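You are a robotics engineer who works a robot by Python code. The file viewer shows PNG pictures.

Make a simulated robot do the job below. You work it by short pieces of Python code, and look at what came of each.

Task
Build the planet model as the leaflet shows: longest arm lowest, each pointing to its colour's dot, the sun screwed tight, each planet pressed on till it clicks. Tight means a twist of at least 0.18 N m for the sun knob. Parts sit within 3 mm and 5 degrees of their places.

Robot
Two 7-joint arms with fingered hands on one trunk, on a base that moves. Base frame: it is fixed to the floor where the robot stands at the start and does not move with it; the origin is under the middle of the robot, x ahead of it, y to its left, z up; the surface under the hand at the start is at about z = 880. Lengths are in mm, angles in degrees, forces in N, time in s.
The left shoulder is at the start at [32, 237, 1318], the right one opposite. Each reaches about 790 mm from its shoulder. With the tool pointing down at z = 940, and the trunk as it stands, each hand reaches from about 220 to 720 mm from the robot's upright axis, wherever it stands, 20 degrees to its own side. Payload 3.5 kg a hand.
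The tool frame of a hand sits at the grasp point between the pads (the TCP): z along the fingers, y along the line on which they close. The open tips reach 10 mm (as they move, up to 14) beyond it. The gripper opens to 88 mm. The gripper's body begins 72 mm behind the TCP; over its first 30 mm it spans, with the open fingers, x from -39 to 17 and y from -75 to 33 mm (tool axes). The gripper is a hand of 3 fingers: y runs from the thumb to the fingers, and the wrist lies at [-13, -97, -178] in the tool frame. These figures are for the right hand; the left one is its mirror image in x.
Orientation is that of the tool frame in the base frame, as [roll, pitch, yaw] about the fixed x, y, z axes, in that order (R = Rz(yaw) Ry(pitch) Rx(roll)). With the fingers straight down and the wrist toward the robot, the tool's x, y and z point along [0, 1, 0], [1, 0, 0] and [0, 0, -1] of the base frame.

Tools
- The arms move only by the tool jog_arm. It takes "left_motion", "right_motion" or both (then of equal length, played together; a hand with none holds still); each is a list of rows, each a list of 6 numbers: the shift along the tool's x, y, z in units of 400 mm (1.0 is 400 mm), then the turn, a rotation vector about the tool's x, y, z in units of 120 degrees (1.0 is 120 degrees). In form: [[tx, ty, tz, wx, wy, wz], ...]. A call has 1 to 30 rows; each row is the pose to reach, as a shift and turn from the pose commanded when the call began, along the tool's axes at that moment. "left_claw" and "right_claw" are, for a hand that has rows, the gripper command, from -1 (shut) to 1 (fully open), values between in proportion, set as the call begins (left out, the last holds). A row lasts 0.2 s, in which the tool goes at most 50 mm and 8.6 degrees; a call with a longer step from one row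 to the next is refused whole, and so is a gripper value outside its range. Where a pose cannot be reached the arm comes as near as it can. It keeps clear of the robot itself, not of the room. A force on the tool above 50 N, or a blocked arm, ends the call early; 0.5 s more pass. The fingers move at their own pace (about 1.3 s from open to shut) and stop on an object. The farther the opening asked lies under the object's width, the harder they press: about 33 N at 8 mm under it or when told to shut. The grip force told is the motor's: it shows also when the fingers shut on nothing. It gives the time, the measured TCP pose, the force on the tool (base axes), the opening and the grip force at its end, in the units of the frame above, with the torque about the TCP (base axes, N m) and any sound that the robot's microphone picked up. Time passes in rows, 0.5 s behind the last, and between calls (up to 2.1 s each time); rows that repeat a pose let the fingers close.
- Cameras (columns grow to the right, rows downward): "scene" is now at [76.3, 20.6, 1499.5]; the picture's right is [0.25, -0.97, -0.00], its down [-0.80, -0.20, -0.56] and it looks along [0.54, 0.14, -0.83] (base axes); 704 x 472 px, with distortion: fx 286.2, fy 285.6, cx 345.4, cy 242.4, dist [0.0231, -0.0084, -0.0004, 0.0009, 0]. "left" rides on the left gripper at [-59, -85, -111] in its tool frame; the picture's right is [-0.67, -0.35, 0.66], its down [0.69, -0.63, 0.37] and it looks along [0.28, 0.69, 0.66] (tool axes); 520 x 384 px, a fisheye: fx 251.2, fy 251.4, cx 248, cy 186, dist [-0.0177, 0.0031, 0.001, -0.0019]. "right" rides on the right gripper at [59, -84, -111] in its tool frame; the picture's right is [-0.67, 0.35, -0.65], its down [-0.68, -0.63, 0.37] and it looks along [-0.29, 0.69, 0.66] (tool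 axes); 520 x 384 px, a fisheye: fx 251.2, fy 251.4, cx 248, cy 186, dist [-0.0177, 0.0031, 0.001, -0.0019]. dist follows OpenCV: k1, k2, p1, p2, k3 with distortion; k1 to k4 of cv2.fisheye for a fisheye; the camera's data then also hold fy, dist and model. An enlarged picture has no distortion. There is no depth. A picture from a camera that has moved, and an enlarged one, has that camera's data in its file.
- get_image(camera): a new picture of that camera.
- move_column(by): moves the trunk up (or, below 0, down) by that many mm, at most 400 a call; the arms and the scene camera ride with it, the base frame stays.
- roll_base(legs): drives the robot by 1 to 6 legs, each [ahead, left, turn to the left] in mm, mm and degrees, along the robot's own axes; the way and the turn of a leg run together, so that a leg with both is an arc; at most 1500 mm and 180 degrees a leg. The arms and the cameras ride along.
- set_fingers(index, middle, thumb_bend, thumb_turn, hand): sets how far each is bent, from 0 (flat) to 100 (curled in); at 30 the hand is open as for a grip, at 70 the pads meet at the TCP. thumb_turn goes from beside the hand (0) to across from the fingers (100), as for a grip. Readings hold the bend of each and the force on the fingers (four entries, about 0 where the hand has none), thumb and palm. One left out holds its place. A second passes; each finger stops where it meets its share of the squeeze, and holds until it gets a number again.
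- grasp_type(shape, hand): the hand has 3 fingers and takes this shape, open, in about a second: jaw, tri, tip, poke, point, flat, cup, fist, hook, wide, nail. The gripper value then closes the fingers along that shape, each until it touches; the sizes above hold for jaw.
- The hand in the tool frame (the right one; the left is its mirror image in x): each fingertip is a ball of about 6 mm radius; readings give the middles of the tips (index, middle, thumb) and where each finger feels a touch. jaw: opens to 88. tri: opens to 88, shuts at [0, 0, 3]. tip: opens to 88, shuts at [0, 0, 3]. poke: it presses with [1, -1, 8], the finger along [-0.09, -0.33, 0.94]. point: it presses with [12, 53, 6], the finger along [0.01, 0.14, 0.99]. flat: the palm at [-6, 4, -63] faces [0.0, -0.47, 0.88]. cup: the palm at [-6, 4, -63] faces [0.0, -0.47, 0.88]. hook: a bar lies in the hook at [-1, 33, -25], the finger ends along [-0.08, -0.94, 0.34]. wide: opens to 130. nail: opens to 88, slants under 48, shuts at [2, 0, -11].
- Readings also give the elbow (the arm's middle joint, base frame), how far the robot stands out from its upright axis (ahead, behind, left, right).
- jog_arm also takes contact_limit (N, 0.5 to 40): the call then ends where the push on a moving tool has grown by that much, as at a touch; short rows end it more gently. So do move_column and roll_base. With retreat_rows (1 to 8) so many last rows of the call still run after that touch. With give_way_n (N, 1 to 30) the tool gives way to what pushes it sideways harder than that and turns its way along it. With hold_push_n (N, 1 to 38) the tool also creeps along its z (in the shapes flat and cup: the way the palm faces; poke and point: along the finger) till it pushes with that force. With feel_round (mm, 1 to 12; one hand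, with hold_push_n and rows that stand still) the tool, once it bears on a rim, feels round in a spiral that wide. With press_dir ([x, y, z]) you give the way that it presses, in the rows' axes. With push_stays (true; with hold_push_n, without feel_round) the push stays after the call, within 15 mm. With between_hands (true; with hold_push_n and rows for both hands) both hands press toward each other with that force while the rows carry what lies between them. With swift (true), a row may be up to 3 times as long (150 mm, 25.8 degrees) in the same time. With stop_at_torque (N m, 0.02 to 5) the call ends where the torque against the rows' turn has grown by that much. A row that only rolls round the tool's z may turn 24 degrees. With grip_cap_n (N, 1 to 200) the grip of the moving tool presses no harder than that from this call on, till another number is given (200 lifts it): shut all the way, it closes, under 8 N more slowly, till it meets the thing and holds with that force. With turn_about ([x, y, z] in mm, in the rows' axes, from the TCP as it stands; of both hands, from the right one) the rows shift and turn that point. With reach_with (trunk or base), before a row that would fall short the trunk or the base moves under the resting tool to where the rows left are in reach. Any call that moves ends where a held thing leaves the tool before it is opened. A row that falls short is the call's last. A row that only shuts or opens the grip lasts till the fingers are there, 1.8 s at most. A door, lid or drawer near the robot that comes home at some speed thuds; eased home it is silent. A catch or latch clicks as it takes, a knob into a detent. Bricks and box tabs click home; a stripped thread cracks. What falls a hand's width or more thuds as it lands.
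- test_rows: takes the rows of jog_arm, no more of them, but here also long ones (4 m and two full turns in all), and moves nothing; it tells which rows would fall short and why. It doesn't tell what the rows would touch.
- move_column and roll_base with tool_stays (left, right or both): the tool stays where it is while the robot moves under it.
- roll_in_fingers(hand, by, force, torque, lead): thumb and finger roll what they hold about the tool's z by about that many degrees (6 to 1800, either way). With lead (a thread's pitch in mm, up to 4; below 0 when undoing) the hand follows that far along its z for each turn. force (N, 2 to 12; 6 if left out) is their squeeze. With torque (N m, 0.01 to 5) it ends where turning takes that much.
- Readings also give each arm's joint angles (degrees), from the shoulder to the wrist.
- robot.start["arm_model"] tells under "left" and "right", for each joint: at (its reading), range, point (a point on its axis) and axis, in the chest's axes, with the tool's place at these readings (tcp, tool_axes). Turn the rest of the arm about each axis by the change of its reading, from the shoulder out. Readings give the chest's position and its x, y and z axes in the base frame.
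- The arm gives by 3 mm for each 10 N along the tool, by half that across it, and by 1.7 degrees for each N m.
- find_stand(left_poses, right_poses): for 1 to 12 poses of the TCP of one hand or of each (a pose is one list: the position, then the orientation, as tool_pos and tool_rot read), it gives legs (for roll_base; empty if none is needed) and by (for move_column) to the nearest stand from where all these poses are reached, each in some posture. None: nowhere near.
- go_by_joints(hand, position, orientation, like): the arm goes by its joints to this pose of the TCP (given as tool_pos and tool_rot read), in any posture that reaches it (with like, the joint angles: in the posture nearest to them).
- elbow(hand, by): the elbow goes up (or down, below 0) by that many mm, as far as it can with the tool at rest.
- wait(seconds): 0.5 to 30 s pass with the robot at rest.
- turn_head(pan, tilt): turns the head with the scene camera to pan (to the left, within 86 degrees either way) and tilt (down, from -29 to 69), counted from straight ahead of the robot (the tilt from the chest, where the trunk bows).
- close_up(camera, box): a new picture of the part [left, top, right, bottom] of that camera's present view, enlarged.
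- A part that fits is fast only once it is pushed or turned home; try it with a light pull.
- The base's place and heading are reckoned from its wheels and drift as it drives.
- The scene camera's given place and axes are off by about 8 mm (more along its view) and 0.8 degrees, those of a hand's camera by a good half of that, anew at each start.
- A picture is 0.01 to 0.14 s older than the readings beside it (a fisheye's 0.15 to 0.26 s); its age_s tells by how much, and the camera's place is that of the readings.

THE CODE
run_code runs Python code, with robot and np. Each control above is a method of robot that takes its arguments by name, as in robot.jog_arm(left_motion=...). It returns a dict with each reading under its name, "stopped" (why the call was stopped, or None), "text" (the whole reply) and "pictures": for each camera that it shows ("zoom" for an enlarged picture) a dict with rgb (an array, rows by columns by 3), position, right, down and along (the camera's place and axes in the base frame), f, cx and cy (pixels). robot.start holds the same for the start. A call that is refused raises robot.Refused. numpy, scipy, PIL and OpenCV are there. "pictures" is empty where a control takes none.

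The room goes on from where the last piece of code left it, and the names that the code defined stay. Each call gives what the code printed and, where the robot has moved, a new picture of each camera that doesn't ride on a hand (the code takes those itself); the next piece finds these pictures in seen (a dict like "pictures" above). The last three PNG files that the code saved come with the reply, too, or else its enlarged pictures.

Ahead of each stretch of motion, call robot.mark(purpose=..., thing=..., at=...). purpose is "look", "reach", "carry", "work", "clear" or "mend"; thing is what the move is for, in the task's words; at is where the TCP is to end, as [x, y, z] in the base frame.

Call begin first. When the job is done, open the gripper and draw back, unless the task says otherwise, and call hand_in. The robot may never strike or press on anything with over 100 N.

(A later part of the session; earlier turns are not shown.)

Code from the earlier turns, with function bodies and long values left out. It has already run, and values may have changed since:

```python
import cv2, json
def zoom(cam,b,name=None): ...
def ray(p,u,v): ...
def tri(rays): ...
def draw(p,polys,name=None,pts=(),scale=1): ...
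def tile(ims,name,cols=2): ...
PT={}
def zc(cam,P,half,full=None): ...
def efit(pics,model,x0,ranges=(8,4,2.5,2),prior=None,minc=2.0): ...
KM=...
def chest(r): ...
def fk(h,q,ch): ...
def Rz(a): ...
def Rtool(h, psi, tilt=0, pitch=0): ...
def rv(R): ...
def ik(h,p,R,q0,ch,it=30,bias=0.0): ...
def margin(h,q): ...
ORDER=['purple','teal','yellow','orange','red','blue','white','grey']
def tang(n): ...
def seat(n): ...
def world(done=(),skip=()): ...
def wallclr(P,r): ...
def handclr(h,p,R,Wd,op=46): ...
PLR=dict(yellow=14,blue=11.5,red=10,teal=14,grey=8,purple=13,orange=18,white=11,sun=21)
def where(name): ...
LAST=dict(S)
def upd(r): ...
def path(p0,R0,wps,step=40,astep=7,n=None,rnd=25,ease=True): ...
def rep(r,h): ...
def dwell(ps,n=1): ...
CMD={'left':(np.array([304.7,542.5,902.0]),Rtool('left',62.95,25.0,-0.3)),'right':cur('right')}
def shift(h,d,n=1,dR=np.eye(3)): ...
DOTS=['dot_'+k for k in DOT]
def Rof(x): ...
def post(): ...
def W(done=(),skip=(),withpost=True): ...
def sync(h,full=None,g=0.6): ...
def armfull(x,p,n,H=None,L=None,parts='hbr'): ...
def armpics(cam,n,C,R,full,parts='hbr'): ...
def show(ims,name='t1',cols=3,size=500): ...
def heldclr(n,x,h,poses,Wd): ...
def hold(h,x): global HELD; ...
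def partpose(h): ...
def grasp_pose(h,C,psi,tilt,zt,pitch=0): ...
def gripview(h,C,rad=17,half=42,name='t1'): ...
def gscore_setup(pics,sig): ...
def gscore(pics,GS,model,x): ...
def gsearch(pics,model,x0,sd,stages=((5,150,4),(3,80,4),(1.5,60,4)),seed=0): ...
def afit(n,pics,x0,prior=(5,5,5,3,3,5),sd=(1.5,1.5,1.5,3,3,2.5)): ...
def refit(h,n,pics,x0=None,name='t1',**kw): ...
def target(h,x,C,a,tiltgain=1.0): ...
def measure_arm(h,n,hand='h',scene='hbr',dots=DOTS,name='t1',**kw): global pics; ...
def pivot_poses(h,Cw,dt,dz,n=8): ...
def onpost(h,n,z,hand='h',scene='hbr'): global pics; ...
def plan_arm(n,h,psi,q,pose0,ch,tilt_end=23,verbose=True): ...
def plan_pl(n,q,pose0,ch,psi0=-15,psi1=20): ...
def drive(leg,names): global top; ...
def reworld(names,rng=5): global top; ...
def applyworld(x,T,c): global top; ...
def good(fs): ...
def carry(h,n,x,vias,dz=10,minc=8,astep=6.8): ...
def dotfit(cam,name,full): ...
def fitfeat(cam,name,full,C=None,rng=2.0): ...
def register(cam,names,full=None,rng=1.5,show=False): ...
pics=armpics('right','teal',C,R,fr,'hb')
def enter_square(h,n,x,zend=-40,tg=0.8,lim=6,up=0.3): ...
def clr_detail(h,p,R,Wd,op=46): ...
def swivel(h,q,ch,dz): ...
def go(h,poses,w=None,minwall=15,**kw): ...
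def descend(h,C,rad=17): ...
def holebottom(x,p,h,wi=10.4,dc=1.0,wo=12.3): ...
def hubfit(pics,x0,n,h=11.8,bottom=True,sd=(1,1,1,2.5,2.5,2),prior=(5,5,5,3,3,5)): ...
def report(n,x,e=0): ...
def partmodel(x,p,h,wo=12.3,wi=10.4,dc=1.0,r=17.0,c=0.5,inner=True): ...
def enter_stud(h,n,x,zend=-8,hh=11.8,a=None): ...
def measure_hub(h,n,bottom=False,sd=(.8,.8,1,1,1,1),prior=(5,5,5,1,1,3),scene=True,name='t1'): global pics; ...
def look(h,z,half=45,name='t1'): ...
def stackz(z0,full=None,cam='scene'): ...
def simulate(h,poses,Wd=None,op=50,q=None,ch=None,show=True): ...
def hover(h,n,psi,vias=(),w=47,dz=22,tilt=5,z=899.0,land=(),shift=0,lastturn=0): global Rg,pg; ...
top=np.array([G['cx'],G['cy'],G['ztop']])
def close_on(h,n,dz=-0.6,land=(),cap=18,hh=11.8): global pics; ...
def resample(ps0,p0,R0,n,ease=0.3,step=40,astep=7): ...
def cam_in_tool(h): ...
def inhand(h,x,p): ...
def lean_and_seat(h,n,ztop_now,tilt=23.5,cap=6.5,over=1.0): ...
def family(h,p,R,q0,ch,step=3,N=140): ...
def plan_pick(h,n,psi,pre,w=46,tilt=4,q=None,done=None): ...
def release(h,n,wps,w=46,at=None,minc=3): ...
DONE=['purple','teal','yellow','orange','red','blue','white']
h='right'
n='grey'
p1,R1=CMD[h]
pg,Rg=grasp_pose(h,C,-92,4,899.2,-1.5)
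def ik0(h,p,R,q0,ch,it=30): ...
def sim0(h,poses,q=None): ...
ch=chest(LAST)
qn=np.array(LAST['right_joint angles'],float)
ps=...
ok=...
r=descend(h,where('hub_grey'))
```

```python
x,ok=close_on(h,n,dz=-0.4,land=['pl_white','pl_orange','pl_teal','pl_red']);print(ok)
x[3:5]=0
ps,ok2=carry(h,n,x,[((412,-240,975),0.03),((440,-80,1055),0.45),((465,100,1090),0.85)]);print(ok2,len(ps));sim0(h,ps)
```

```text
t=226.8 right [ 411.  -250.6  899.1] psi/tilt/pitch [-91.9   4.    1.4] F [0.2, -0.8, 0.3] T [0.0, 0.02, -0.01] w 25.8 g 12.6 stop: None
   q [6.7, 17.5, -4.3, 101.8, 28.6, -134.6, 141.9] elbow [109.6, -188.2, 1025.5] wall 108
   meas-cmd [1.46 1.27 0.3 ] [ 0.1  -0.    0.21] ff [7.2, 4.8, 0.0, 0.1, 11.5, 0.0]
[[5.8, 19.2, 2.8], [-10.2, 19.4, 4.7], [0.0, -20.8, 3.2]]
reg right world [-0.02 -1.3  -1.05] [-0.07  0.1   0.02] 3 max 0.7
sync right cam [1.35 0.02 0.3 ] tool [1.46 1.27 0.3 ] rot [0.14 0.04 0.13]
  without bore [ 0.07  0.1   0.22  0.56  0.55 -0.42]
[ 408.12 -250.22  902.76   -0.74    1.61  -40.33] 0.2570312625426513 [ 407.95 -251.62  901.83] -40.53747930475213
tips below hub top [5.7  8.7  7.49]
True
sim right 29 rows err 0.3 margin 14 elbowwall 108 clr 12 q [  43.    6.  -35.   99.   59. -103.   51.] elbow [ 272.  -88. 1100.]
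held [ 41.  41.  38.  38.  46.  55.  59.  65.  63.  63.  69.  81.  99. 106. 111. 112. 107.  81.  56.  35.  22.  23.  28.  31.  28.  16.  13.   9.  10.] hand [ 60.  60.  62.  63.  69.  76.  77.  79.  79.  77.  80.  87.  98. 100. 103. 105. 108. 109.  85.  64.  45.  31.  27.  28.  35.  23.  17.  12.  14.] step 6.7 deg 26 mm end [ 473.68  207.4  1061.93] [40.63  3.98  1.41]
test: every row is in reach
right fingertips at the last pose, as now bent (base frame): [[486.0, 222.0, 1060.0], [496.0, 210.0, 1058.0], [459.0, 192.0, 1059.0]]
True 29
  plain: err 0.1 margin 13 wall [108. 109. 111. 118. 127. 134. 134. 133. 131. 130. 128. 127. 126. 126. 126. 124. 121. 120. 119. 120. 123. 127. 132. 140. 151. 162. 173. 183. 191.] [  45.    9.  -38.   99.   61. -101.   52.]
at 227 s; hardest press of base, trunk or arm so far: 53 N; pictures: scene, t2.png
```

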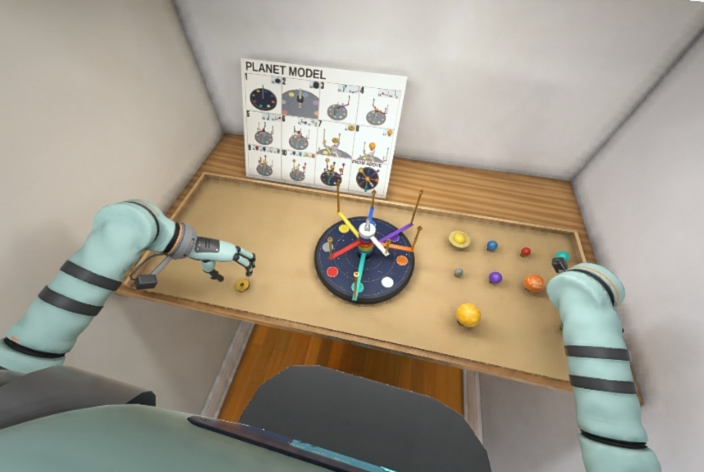

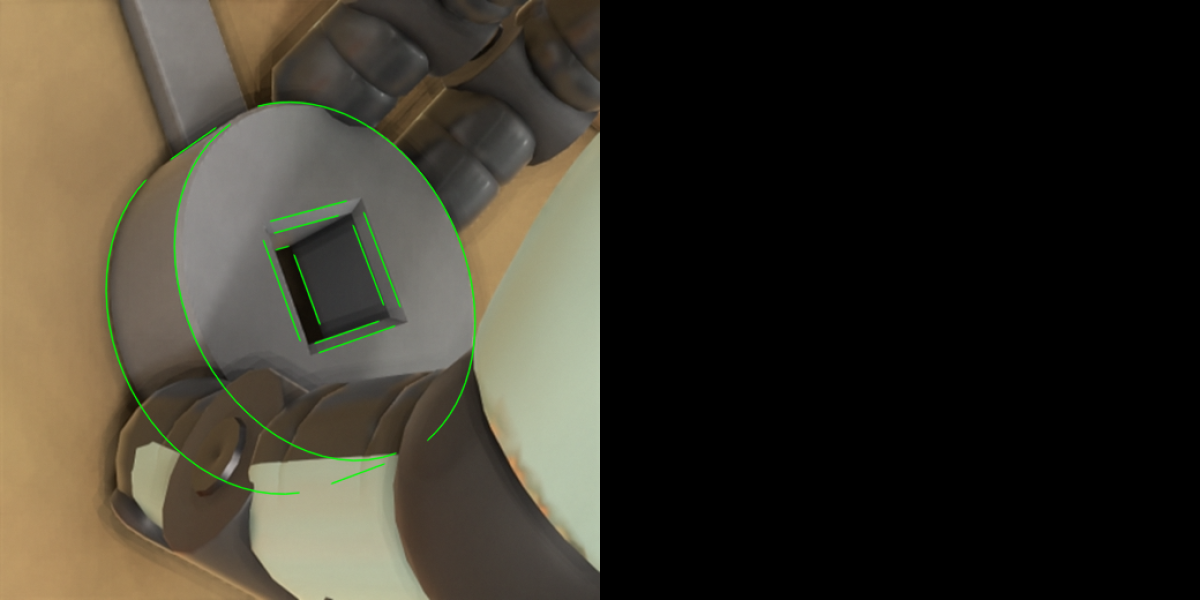

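```python
robot.mark(purpose='carry',thing='grey arm',at=[474,207,1018])
r=go(h,dwell(ps))
x=measure_hub(h,n,bottom=True,sd=(1.5,1.5,1.5,3,3,3),prior=(5,5,5,3,3,5))
```

```text
t=233.3 right [ 473.8  204.8 1061.4] psi/tilt/pitch [40.71  3.9   1.3 ] F [-1.5, -0.5, 0.2] T [-0.01, -0.02, 0.02] w 24.9 g 12.6 stop: None
   q [47.3, 12.6, -41.5, 100.4, 63.2, -98.7, 55.7] elbow [290.9, -116.5, 1120.2] wall 172
   meas-cmd [ 0.12 -2.6  -0.53] [-0.13  0.04  0.08] ff [6.9, 5.8, 0.0, 0.1, 12.0, 0.1]
reg right world [-0.83  0.35  0.06] [-0.1  -0.05  0.11] 6 max 0.5
reg scene world [-0.04 -0.18 -0.02] [-0.01  0.03  0.01] 7 max 0.2
sync right cam [-1.01 -1.97 -0.44] tool [ 0.12 -2.6  -0.53] rot [-0.14  0.08  0.06]
  without bore [ 0.04  0.01 -0.05 -0.11 -0.09 -0.04]
off [-0.2  -2.39 21.4 ] tilt [-0.21  0.41] dyaw -0.07 e 0.24 bottom off [-0.29 -2.43]
exp [-0.15 -0.67 21.86]
at 233 s; hardest press of base, trunk or arm so far: 53 N; pictures: scene, t1.png
```

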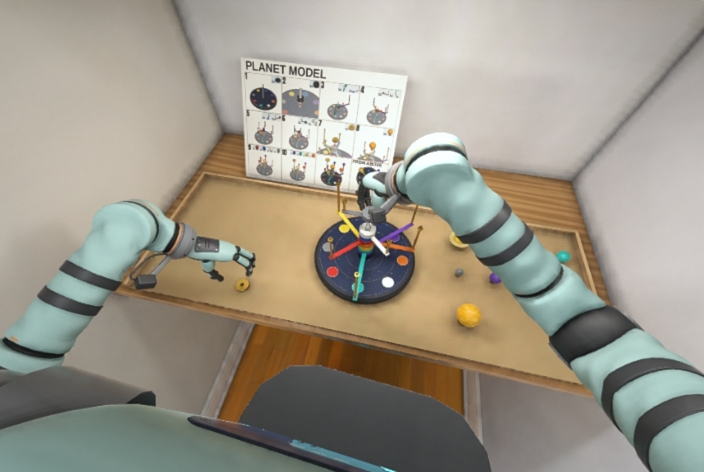

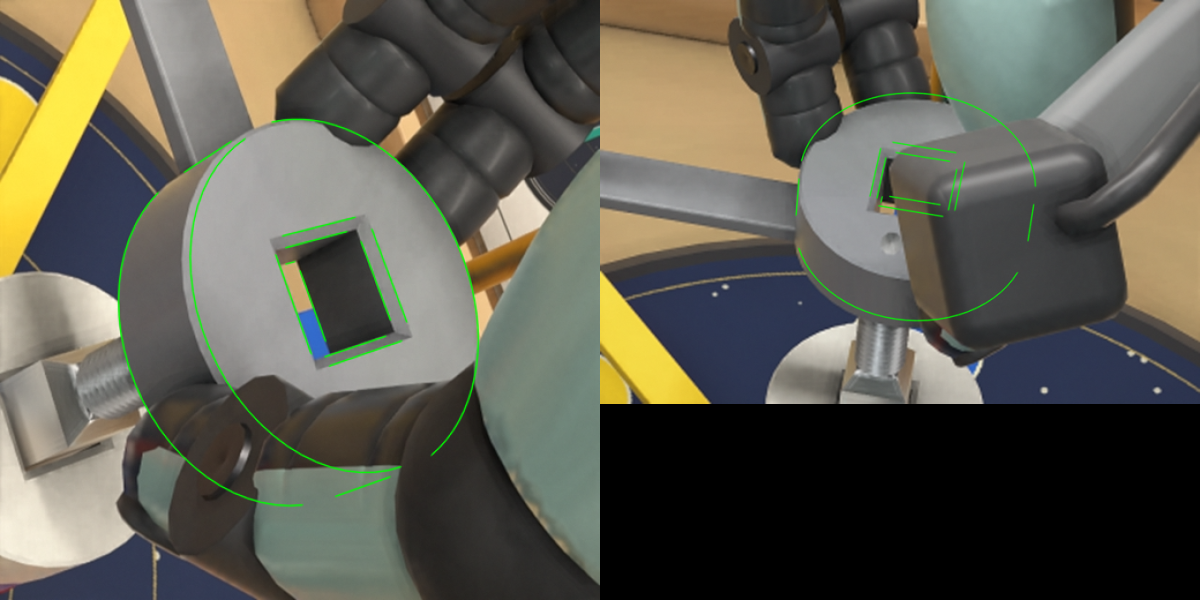

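```python
x[1]+=0.7;x[0]-=0.4
r=enter_stud(h,n,x)
x=measure_hub(h,n,bottom=False,sd=(1,1,1,1.5,1.5,2),prior=(5,5,5,2,2,3))
```

```text
t=235.4 right [ 474.2  207.4 1032.9] psi/tilt/pitch [40.67  4.    1.8 ] F [1.1, -0.5, -0.6] T [0.01, -0.01, -0.02] w 24.7 g 18.0 stop: None
   q [44.5, 12.2, -43.3, 98.2, 58.4, -92.5, 52.2] elbow [283.8, -114.9, 1107.1] wall 174
   meas-cmd [ 0.05 -1.02  0.51] [ 0.11  0.11 -0.05] ff [10.9, 7.6, 0.0, 0.0, 16.9, 0.0]
reg right world [-1.21 -0.41 -0.02] [-0.04 -0.11  0.07] 6 max 0.4
reg scene world [-0.11 -0.21  0.04] [-0.01  0.04  0.01] 7 max 0.4
sync right cam [-0.27  0.1   0.22] tool [ 0.05 -1.02  0.51] rot [ 0.16  0.16 -0.08]
  without bore [ 0.52  0.13 -0.67 -0.65 -0.18 -0.22]
off [-2.67 -0.45 -3.82] tilt [-0.7   1.29] dyaw 0.60 e 0.36 bottom off [-2.94 -0.6 ]
exp [ 0.36 -0.82 -7.9 ]
at 235 s; hardest press of base, trunk or arm so far: 53 N; pictures: scene, t1.png
```

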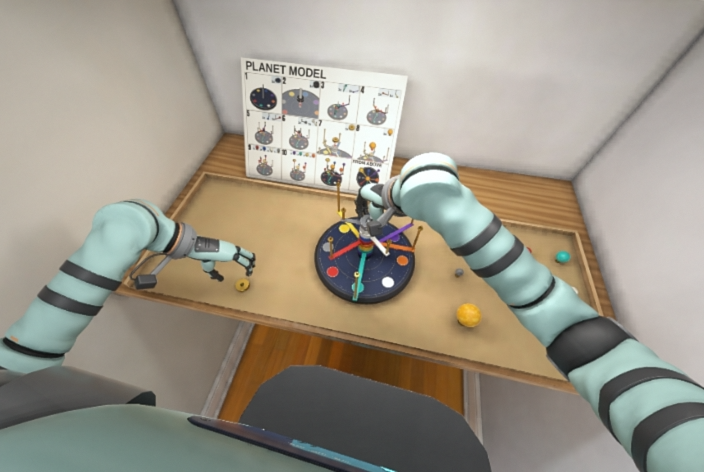

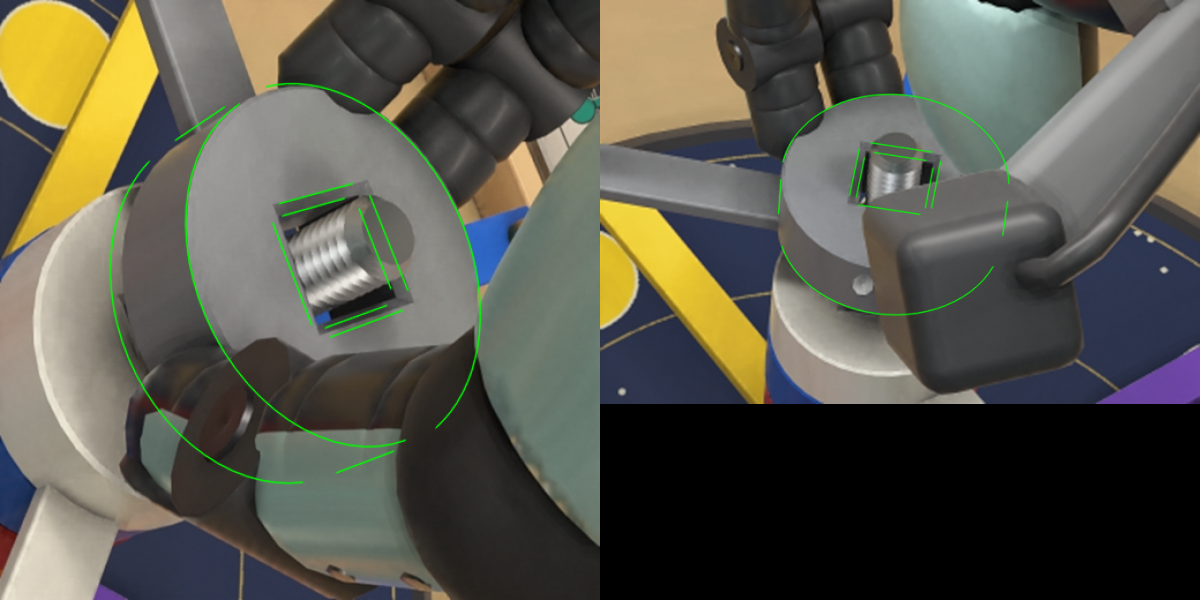

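```python
x0=np.array([*(top+[0,-0.4,-7.7]),0,0,tang(n)])
m0=lambda x,p:partmodel(x,p,11.8)
x,e=efit(pics,m0,x0,ranges=(5,4,3,2),prior=(2,2,0.15,1,1,2));report(n,x,e);show([draw(p,m0(x,p)) for p in pics],'t1',2,600);hold(h,x)
```

```text
off [-1.28 -0.75 -5.74] tilt [0.96 0.68] dyaw -0.49 e 0.35 bottom off [-1.43 -0.55]
at 235 s; hardest press of base, trunk or arm so far: 53 N; pictures: t1.png
```

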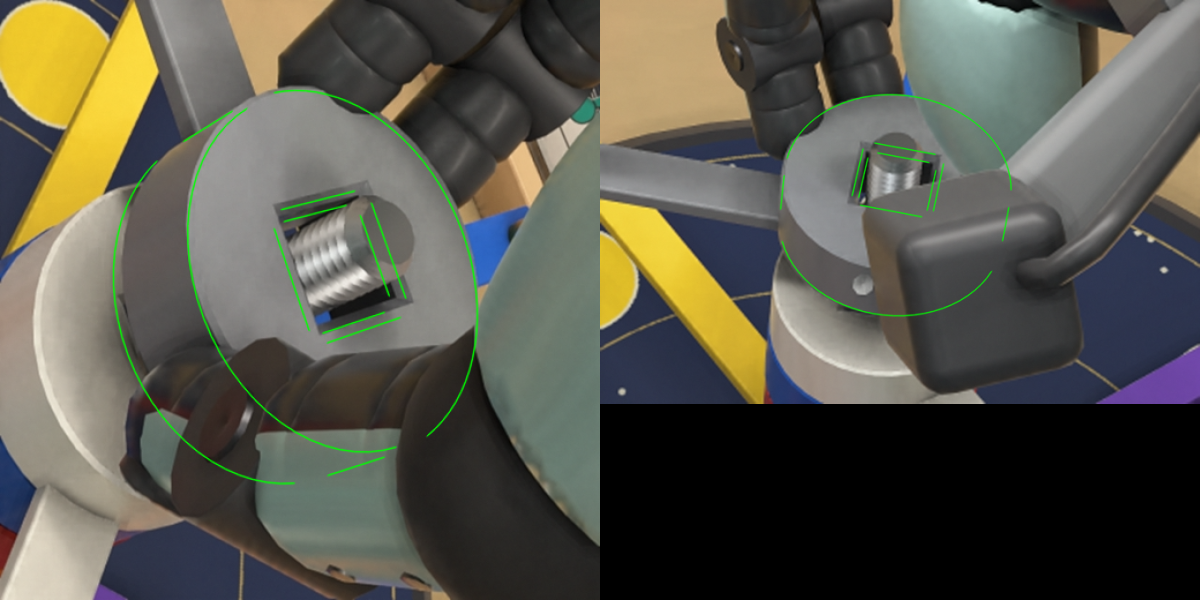

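```python
x=np.array([*(top+[-0.4,-0.4,-7.2]),0,0.4,tang(n)-0.1]);hold(h,x)
r=enter_square(h,n,x,zend=-25.5,lim=9,up=-0.5)
print(partpose(h)[0]-top);look(h,1018)
```

```text
t=237.5 right [ 475.6  209.2 1019.4] psi/tilt/pitch [40.76  3.7   2.2 ] F [-2.7, -2.5, 2.8] T [-0.07, 0.09, 0.0] w 25.4 g 18.1 stop: stopped in row 6 (right hand): the force on the tool changed by as much as was asked; the commanded pose now lies on the row's line, as far along as the tool got
   q [43.5, 11.9, -44.4, 96.8, 55.8, -89.6, 50.7] elbow [278.2, -115.2, 1103.6] wall 174
   meas-cmd [ 1.07  0.5  -0.  ] [ 0.09 -0.11 -0.05] ff [9.5, 7.3, 0.0, 0.0, 18.3, 0.1]
[  0.    0.  -20.3]
at 238 s; hardest press of base, trunk or arm so far: 53 N; pictures: scene, t1.png
```

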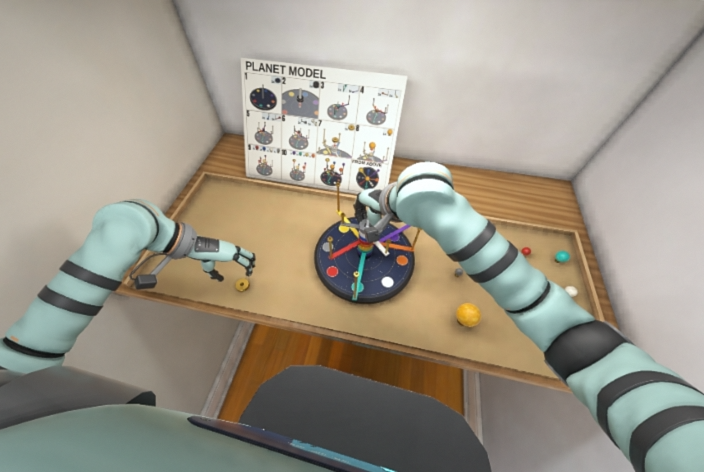

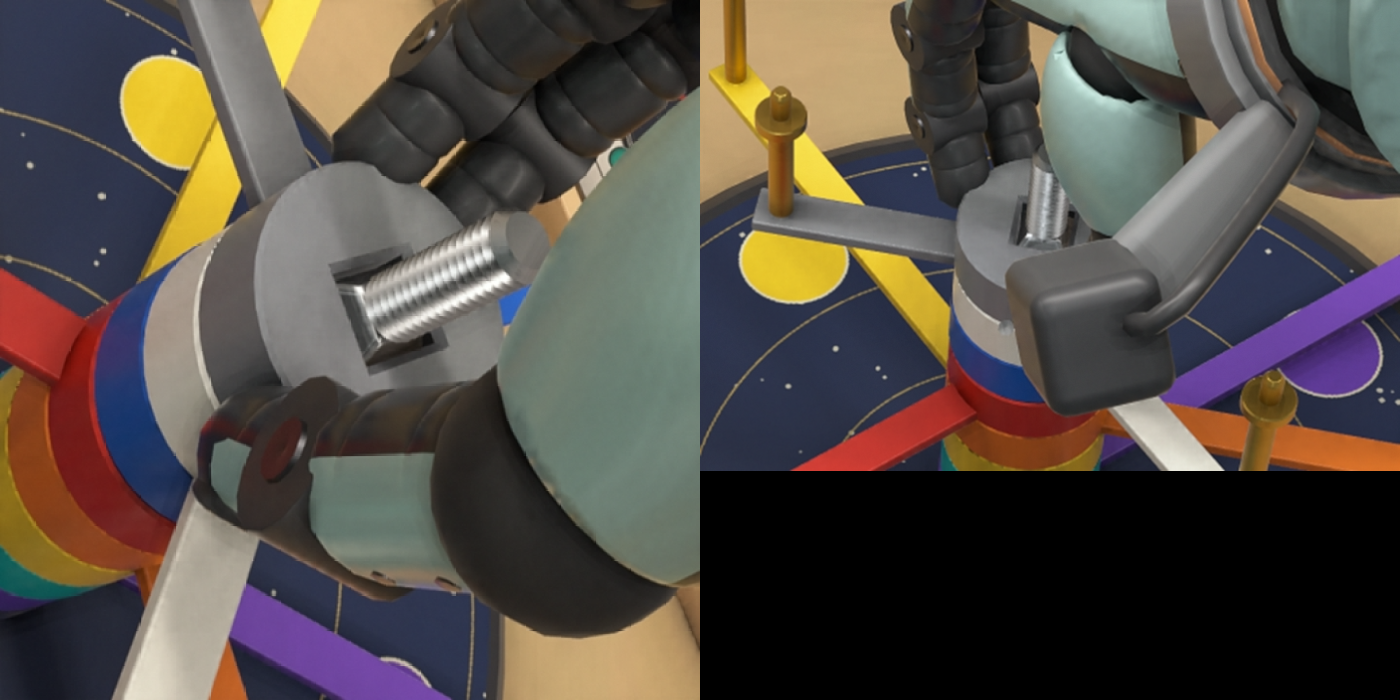

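```python
DONE=ORDER[:] if len(ORDER)==8 else None;print(DONE)
SUN=np.array([373,-30,928.]);print([k for k in PT], PT.get('sun'))
_world=globals().get('_world',world)
def world(done=(),skip=()):
    w=_world(done,list(skip)+['sun'])
    return w if 'sun' in skip else np.vstack([w,[*SUN,23]])
h='right';p0,R0=CMD[h];ch=chest(LAST)
Ps=np.array([*top[:2],1078.])
for psi in (-30,0,30):
    Rg=Rtool(h,psi,0,0);pg=SUN+[0,0,2]
    ps=path(p0,R0,[(p0+[0,0,58],R0),(np.array([420,70,1075.]),Rtool(h,(40+psi)/2,2,0)),(pg+[0,0,70],Rg),(pg,Rg)],rnd=30)
    print('psi',psi);q,o=simulate(h,ps,W(DONE,['sun']),op=60);print(o[:,3].round());sim0(h,ps)
    ps2=path(pg,Rg,[(pg+[0,0,120],Rg),(Ps+[-40,-100,40],Rtool(h,60)),(Ps+[0,0,20],Rtool(h,100))],rnd=30);q2,o=simulate(h,ps2,W(DONE,['sun']),op=46,q=q)
for rng_ in (np.arange(100,230,10),np.arange(100,-100,-10)):
    qq=q2
    for a in rng_:
        qq,e=ik(h,Ps,Rtool(h,a),qq,ch,30,0.1);P=fk(h,qq,ch)[2];print(a,qq.round(),'%.1f'%(e*300),'m %.0f'%margin(h,qq),P[3].round(),'clr %.0f'%handclr(h,Ps-[0,0,10],Rtool(h,a),W(DONE,['sun'],False),60))
```

```text
['purple', 'teal', 'yellow', 'orange', 'red', 'blue', 'white', 'grey']
['hub_blue', 'hub_grey', 'hub_orange', 'hub_purple', 'hub_red', 'hub_teal', 'hub_white', 'hub_yellow', 'pl_blue', 'pl_grey', 'pl_orange', 'pl_purple', 'pl_red', 'pl_teal', 'pl_white', 'pl_yellow', 'tip_blue', 'tip_orange', 'tip_red', 'tip_teal', 'tip_white', 'washer', 'spacer', 'pl_sun', 'old_spacer', 'hub_oldpurple'] None
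psi -30
sim right 18 rows err 0.2 margin 9 elbowwall 57 clr 10 q [  15.   31.  -49.  124.   42. -132.  131.] elbow [ 142. -237. 1054.]
[ 10.  21.  25.  17.  17.  31.  19.  18.  30.  48.  70.  90. 108. 104.  97.  82.  72.  68.]
  plain: err 0.2 margin 9 wall [176. 177. 176. 166. 155. 144. 134. 126. 121. 116. 113. 111. 109. 107.  95.  73.  61.  55.] [  16.   32.  -49.  124.   43. -132.  132.]
sim right 28 rows err 0.2 margin 0 elbowwall 63 clr 41 q [  52.   -6.  -12.   78.   96. -132.   -3.] elbow [ 292.  -24. 1136.]
psi 0
sim right 14 rows err 0.3 margin 8 elbowwall 20 clr 10 q [ 10.  39. -43. 128.  34. -99.  88.] elbow [ 114. -277. 1069.]
[ 10.  22.  23.  16.  35.  17.  25.  46.  71. 100.  94.  78.  66.  61.]
  plain: err 0.3 margin 8 wall [176. 177. 172. 153. 132. 110.  88.  69.  52.  37.  25.  21.  19.  18.] [ 10.  40. -43. 128.  34. -99.  88.]
sim right 23 rows err 0.0 margin 3 elbowwall 20 clr 41 q [  57.    6.  -28.   78.  103. -114.   -6.] elbow [ 318.  -73. 1158.]
psi 30
sim right 14 rows err 0.3 margin 10 elbowwall 3 clr 10 q [  4.  39. -30. 126.  48. -80.  39.] elbow [  86. -281. 1067.]
[10. 22. 23. 16. 36. 21. 25. 43. 62. 88. 94. 78. 66. 61.]
  plain: err 0.3 margin 10 wall [176. 177. 172. 149. 124.  96.  69.  46.  27.  11.   2.   7.  11.  15.] [  4.  39. -31. 126.  48. -79.  40.]
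sim right 17 rows err 0.0 margin 6 elbowwall -2 clr 41 q [  59.   10.  -34.   78.  106. -107.   -7.] elbow [ 327.  -91. 1173.]
100 [  57.   10.  -34.   77.  103. -105.  -10.] 0.0 m 33 [ 321.  -89. 1162.] clr 12
110 [  60.    8.  -34.   71.  110. -110.  -19.] 0.0 m 31 [ 327.  -79. 1173.] clr 12
120 [  63.    7.  -34.   65.  117. -116.  -27.] 0.0 m 30 [ 333.  -66. 1187.] clr 14
130 [  66.    5.  -35.   57.  123. -122.  -34.] 0.0 m 28 [ 337.  -50. 1201.] clr 18
140 [  70.    2.  -35.   49.  128. -129.  -41.] 0.0 m 25 [ 340.  -32. 1217.] clr 23
150 [  74.   -1.  -36.   40.  133. -136.  -48.] 0.0 m 22 [ 340.  -11. 1236.] clr 28
160 [  80.   -5.  -36.   29.  136. -143.  -56.] 0.1 m 18 [ 337.   16. 1257.] clr 34
170 [  88.  -15.   19.   10.   86. -156.  -68.] 3.1 m 8 [ 324.   54. 1293.] clr 35
180 [  92.  -14.   33.    2.   65. -150.  -83.] 53.8 m 0 [ 329.   49. 1315.] clr 33
190 [  95.  -14.   27.    2.   65. -147.  -94.] 45.2 m 0 [ 326.   56. 1331.] clr 30
200 [  98.  -15.   22.    2.   65. -146. -104.] 44.0 m 0 [ 320.   64. 1342.] clr 25
210 [  99.  -16.   19.    2.   65. -148. -111.] 47.5 m 0 [ 314.   73. 1346.] clr 23
220 [ 100.  -18.   17.    2.   64. -151. -119.] 55.0 m 0 [ 308.   82. 1347.] clr 22
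100 [  57.   10.  -34.   77.  103. -105.  -10.] 0.0 m 33 [ 321.  -89. 1162.] clr 12
90 [  55.   11.  -35.   83.   96. -101.   -0.] 0.0 m 34 [ 316.  -99. 1153.] clr 12
80 [ 53.  12. -36.  88.  89. -98.  10.] 0.0 m 35 [ 311. -106. 1146.] clr 12
70 [ 52.  12. -37.  92.  82. -97.  21.] 0.0 m 35 [ 307. -110. 1141.] clr 14
60 [ 51.  12. -39.  95.  75. -98.  34.] 0.0 m 35 [ 304. -111. 1137.] clr 18
50 [  51.   12.  -40.   98.   69. -101.   46.] 0.0 m 35 [ 302. -108. 1133.] clr 23
40 [  50.   11.  -41.   99.   64. -105.   59.] 0.0 m 34 [ 300. -102. 1130.] clr 23
30 [  50.    9.  -42.  100.   60. -111.   71.] 0.0 m 32 [ 297.  -91. 1127.] clr 25
20 [  50.    6.  -43.  100.   57. -119.   83.] 0.0 m 29 [ 293.  -77. 1124.] clr 29
10 [  49.    2.  -42.   98.   54. -127.   95.] 0.0 m 25 [ 287.  -59. 1119.] clr 32
0 [  48.   -2.  -41.   96.   52. -135.  105.] 0.0 m 21 [ 278.  -38. 1115.] clr 33
-10 [  47.   -7.  -39.   92.   49. -143.  115.] 0.0 m 16 [ 267.  -15. 1113.] clr 33
-20 [  47.  -13.  -36.   88.   46. -150.  125.] 0.0 m 10 [ 256.    9. 1113.] clr 35
-30 [  46.  -18.  -32.   83.   43. -156.  134.] 0.0 m 5 [ 245.   33. 1117.] clr 37
-40 [  47.  -23.  -28.   78.   40. -162.  144.] 0.3 m 0 [ 236.   55. 1125.] clr 31
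-50 [  48.  -23.  -21.   72.   34. -164.  152.] 41.3 m 0 [ 241.   53. 1128.] clr 26
-60 [  49.  -23.  -12.   69.   24. -164.  157.] 93.1 m 0 [ 247.   51. 1133.] clr 21
-70 [  51.  -23.   -1.   67.   13. -164.  162.] 149.8 m 0 [ 255.   48. 1139.] clr 16
-80 [  54.  -23.   11.   68.    1. -164.  167.] 209.5 m 0 [ 264.   46. 1147.] clr 14
-90 [  58.  -23.   24.   72.  -11. -164.  172.] 269.9 m 0 [ 274.   45. 1159.] clr 13
at 238 s; hardest press of base, trunk or arm so far: 53 N; pictures: none, as the robot has not moved
```

```python
a=zoom('scene',[245,100,330,190]);b=zoom('scene',[320,100,405,195])
c=zc('scene',SUN-[0,0,8],45);d=zc('left',where('washer'),30)
tile([cv2.resize(a['rgb'],(700,700)),cv2.resize(b['rgb'],(700,700))],'t1',2);show([c['rgb'],d['rgb']],'t2',2,600)
import os;print(sorted(f for f in os.listdir('.') if f.endswith('.png') and not f[0].isdigit())[:100])
```

```text
['L0.png', 'R0.png', 'base.png', 'l0.png', 'l1.png', 'l2.png', 'l3.png', 'l4.png', 'l5.png', 'l6.png', 'lb.png', 'leaf.png', 'left.png', 'll1.png', 'lp.png', 'r0.png', 'rb.png', 'right.png', 'rr1.png', 's0.png', 'sb.png', 'sl1.png', 'sl2.png', 'sp.png', 'sr1.png', 'sr2.png', 't1.png', 't2.png', 't3.png']
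at 238 s; hardest press of base, trunk or arm so far: 53 N; pictures: t1.png, t2.png
```

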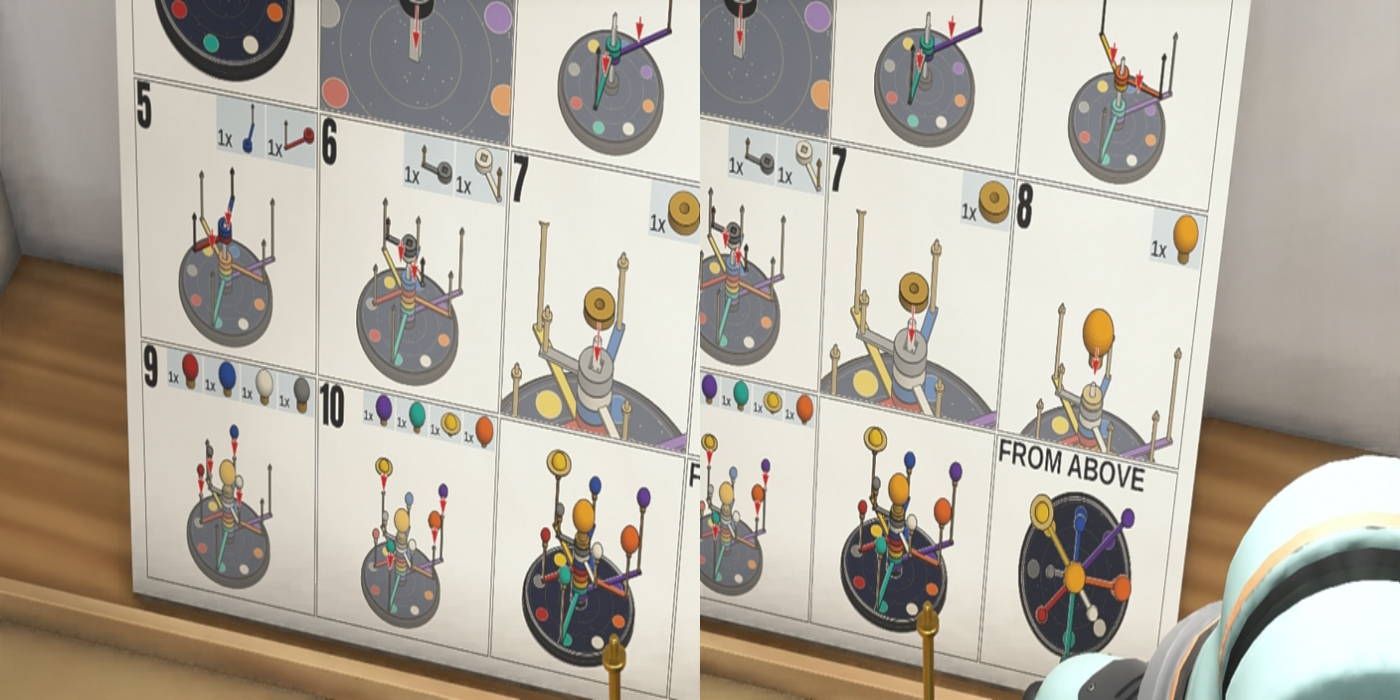

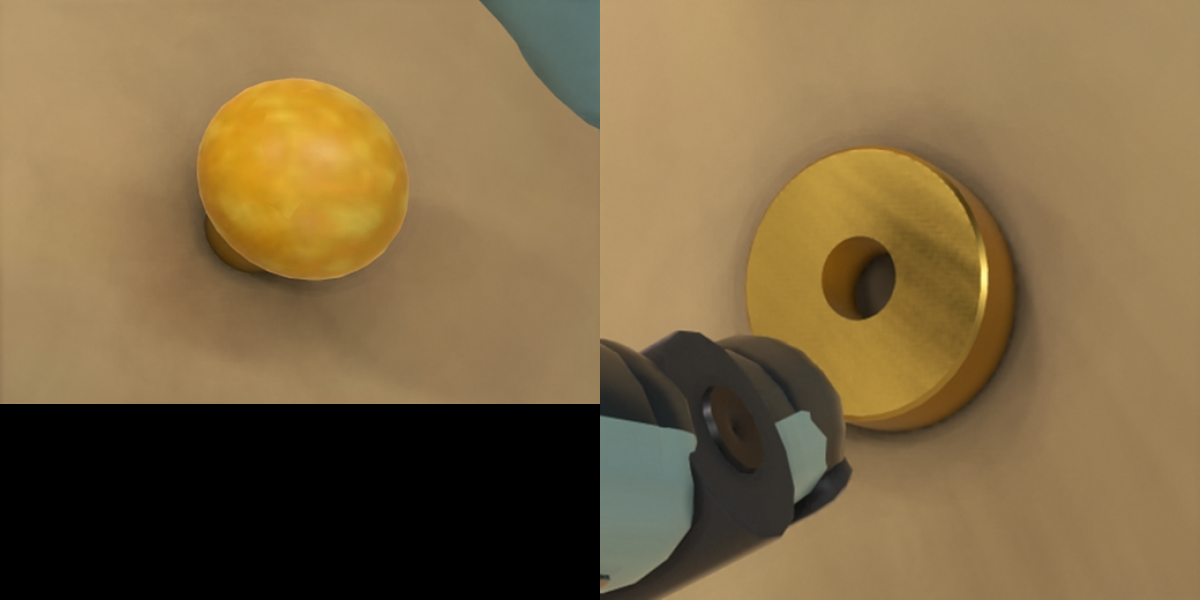

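```python
h='right';p0,R0=CMD[h];print(PT['pl_sun'],PLR.get('sun'))
Rg=Rtool(h,-30,0,0);pg=SUN+[0,0,2]
release(h,'grey arm',[(p0+[0,0,60],R0),(np.array([420,75,1082.]),Rtool(h,8,2,0)),(pg+[0,5,95],Rtool(h,-27)),(pg+[0,0,55],Rg)],w=44)
fs,_=register('scene',DOTS);xs,im=stackz(1022,fs);print(xs,seat('grey')[2]+12);show([im,zc('scene',[*top[:2],980],150,fs)['rgb']],'t1',2,700)
```

```text
[373.73 -29.25 928.51] 22.9
sim right 18 rows err 0.3 margin 0 elbowwall 100 clr 3 q [  12.   22.  -37.  131.   48. -148.  127.] elbow [ 128. -196. 1032.]
[ 3.  3. 12. 15. 28. 21. 21. 33. 24. 34. 48. 66. 87. 85. 72. 61. 43. 28.] [175. 175. 176. 178. 176. 163. 150. 138. 127. 118. 113. 109. 107. 108. 129. 136. 114. 100.] [35. 35. 35. 35. 35. 37. 32. 26. 21. 17. 14. 12.  7.  1.  0.  5. 10. 13.]
test: every row is in reach
right fingertips at the last pose, as now bent (base frame): [[390.0, -36.0, 981.0], [384.0, -48.0, 981.0], [354.0, -20.0, 982.0]]
t=242.9 right [372.7 -29.6 983.4] psi/tilt/pitch [-29.8   0.    0.1] F [0.4, -0.5, -0.5] T [0.01, 0.0, 0.0] w 43.2 g 0.0 stop: None
   q [10.4, 21.4, -36.7, 131.4, 46.6, -147.6, 124.9] elbow [120.4, -192.6, 1027.8] wall 103
   meas-cmd [-0.3  0.4 -1.6] [-0.05 -0.09  0.2 ] ff [0.0, 0.0, 0.0, 0.1, 0.0, 0.1]
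reg scene world [ 0.   -0.31  0.02] [-0.01  0.06  0.01] 7 max 0.4
[1021.85    1.74   -0.12] 1021.862692966201
at 243 s; hardest press of base, trunk or arm so far: 53 N; pictures: scene, t1.png
```

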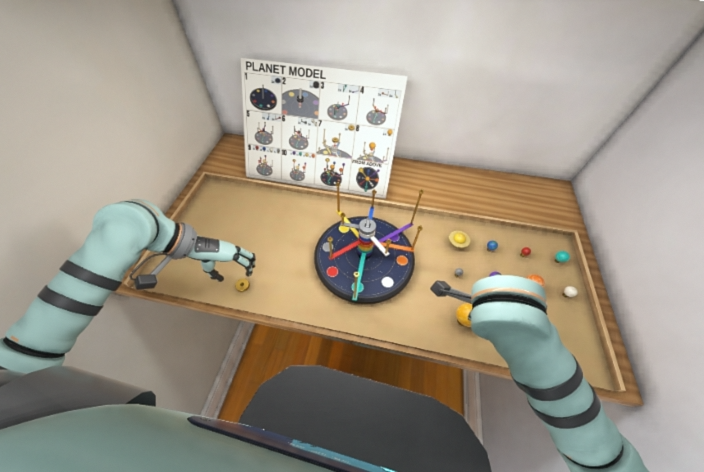

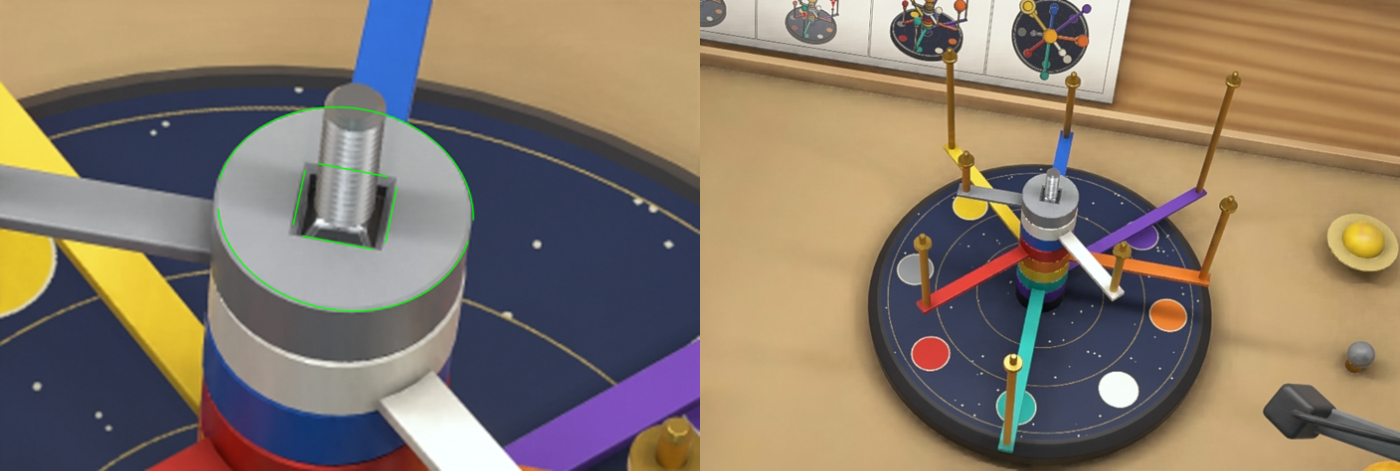

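```python
h='left';n='washer'
fl,fsl=register(h,DOTS);sync(h,fl,0.5)
f=fitfeat(h,'washer',fl);f2=fitfeat('scene','washer',fs);print(f['C'],f['e'],f['sup'],f2['C'],f2['e'],f2['sup'],where('washer'))
Cw=tri([ray(f['p'],*f['uv']),ray(f2['p'],*f2['uv'])]);print(Cw)
show([f['im'],f2['im']],'t2',2,400)
Cw=where('washer');assert np.linalg.norm(f['C']-Cw)<2
pg,Rg=grasp_pose(h,Cw,-60,2.5,898.9,-1.5)
robot.mark(purpose='reach',thing='brass washer',at=[float(v) for v in pg.round()])
p0,R0=CMD[h]
r=go(h,path(p0,R0,[(pg+[0,0,14],Rg)],step=16),w=43)
r=descend(h,Cw,15)
```

```text
reg left world [-0.48 -1.08 -0.7 ] [-0.04  0.07 -0.1 ] 5 max 0.6
sync left cam [-1.61  0.27  0.47] tool [-0.82  1.06  0.2 ] rot [-0.11  0.22  0.18]
[333.76 456.64 897.42] 0.05159763271403081 0.7223984162000484 [333.58 456.25 897.45] 0.031135736846124883 0.8156351609849116 [333.45 456.2  897.37]
(array([333.87, 456.52, 896.99]), [np.float64(0.10581488361821187), np.float64(0.10581488361833048)])
t=243.9 left [333.4 454.  914.9] psi/tilt/pitch [-59.7   2.9   1.9] F [-0.7, 0.2, 0.1] T [0.04, -0.02, -0.01] w 43.4 g 0.0 stop: None
   q [-11.4, 38.0, 4.6, 111.2, 98.7, -91.3, -27.2] elbow [10.5, 564.0, 1071.1] wall 101
   meas-cmd [ 0.8  -0.32  2.  ] [-0.55  0.15  0.22] ff [0.1, 0.0, 0.0, 0.0, 0.0, 0.0]
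t=244.9 left [331.7 453.8 900.1] psi/tilt/pitch [-59.82   2.8    1.7 ] F [0.0, 0.6, -0.2] T [-0.01, -0.02, 0.03] w 43.4 g 0.0 stop: None
   q [-11.4, 36.7, 4.1, 109.1, 97.4, -90.4, -29.8] elbow [9.4, 559.6, 1069.8] wall 105
   meas-cmd [-0.9  -0.52  1.2 ] [-0.32  0.16  0.11] ff [0.0, 0.0, 0.0, 0.0, 0.0, 0.1]
[[-5.0, 27.4, 2.6], [8.8, 27.6, 2.4], [0.3, -28.4, 2.6]]
tips [[341.94 428.01 897.24]
 [353.98 434.73 896.84]
 [318.58 478.93 895.55]]
at 245 s; hardest press of base, trunk or arm so far: 53 N; pictures: scene, t2.png, t1.png
```

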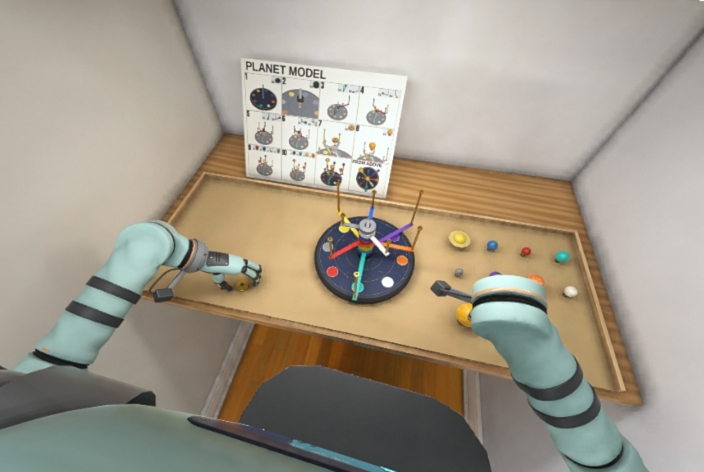

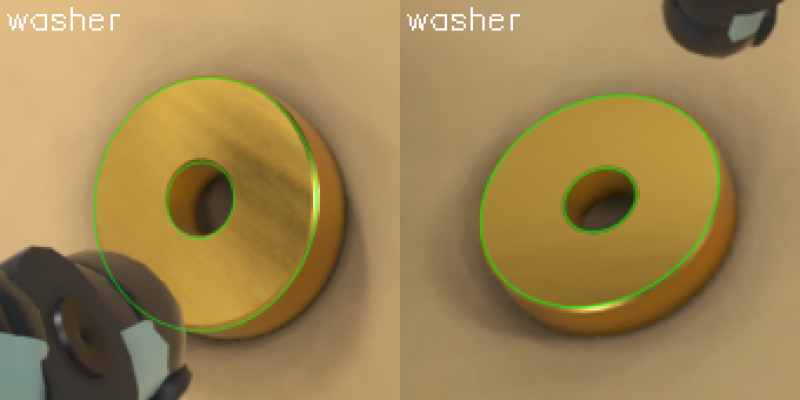

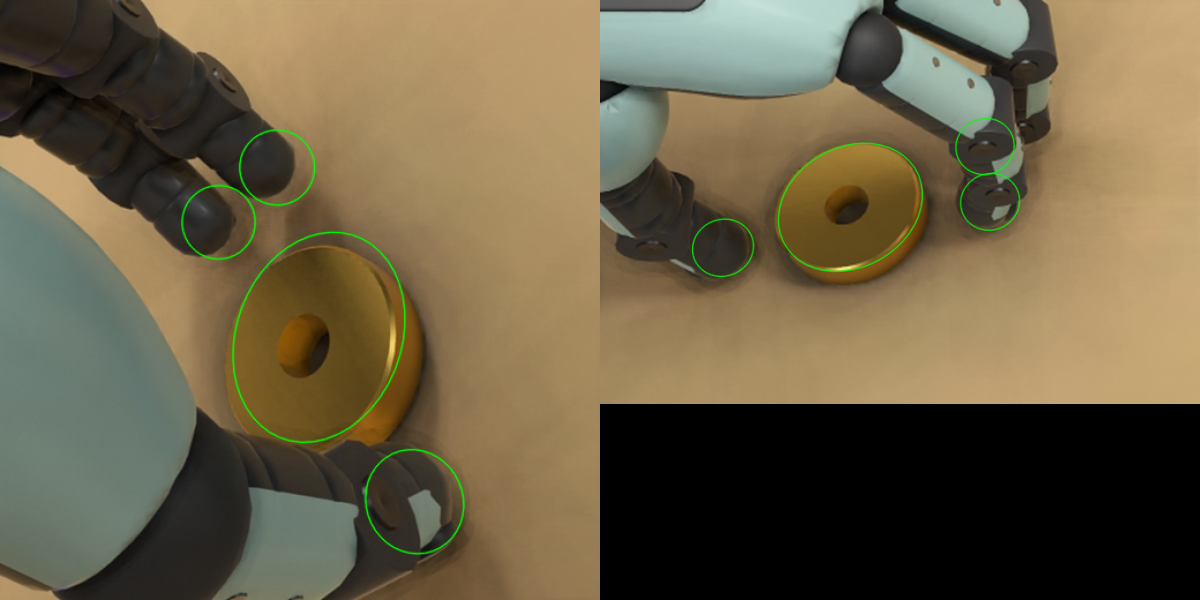

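```python
R2=Rtool(h,-60,2.5,-0.8);p2=CMD[h][0]+[0.4,0.2,-2.2]
r=go(h,[(p2+[0,0,1.1],R2),(p2,R2)],contact_limit=2.5)
r=go(h,dwell(shift(h,[0,0,0]),6),w=0,grip_cap_n=12);print(r[h+'_fingertips'],r[h+'_touch'])
fl,_=register(h,DOTS);sync(h,fl,0.6);gripview(h,Cw,15,half=32)
```

```text
t=245.7 left [332.  453.7 898.5] psi/tilt/pitch [-59.85   2.7    1.  ] F [-0.7, -0.3, 2.1] T [0.01, 0.0, 0.0] w 43.4 g 0.1 stop: None
   q [-11.2, 36.0, 4.2, 109.3, 96.5, -91.4, -29.1] elbow [14.2, 557.4, 1066.4] wall 108
   meas-cmd [-1.   -0.82  1.8 ] [-0.27  0.07  0.11] ff [0.0, 0.0, 0.0, 0.0, 1.2, 0.1]
t=247.6 left [332.2 454.2 898.6] psi/tilt/pitch [-59.75   2.7    1.1 ] F [0.2, 1.5, 1.4] T [0.02, -0.02, 0.03] w 22.1 g 12.0 stop: None
   q [-11.2, 36.0, 4.3, 109.3, 96.5, -91.4, -29.2] elbow [14.2, 557.4, 1066.4] wall 108
   meas-cmd [-0.8  -0.32  1.9 ] [-0.36  0.02  0.21] ff [6.3, 7.9, 0.0, 0.0, 12.0, 0.1]
[[-5.6, 13.9, 3.4], [9.3, 16.5, 2.5], [-1.1, -20.2, 2.1]] [[-2.9, 11.2, 2.4], [9.2, 13.6, 4.8], [0.1, -17.4, 2.1]]
reg left world [ 0.14  0.68 -0.77] [-0.05  0.04  0.04] 7 max 0.3
sync left cam [-1.51 -0.82  0.88] tool [-0.8  -0.32  1.9 ] rot [-0.28  0.02  0.2 ]
tips [[334.33 439.22 894.59]
 [348.54 444.47 894.86]
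 [321.13 471.   895.12]]
at 248 s; hardest press of base, trunk or arm so far: 53 N; pictures: scene, t1.png
```

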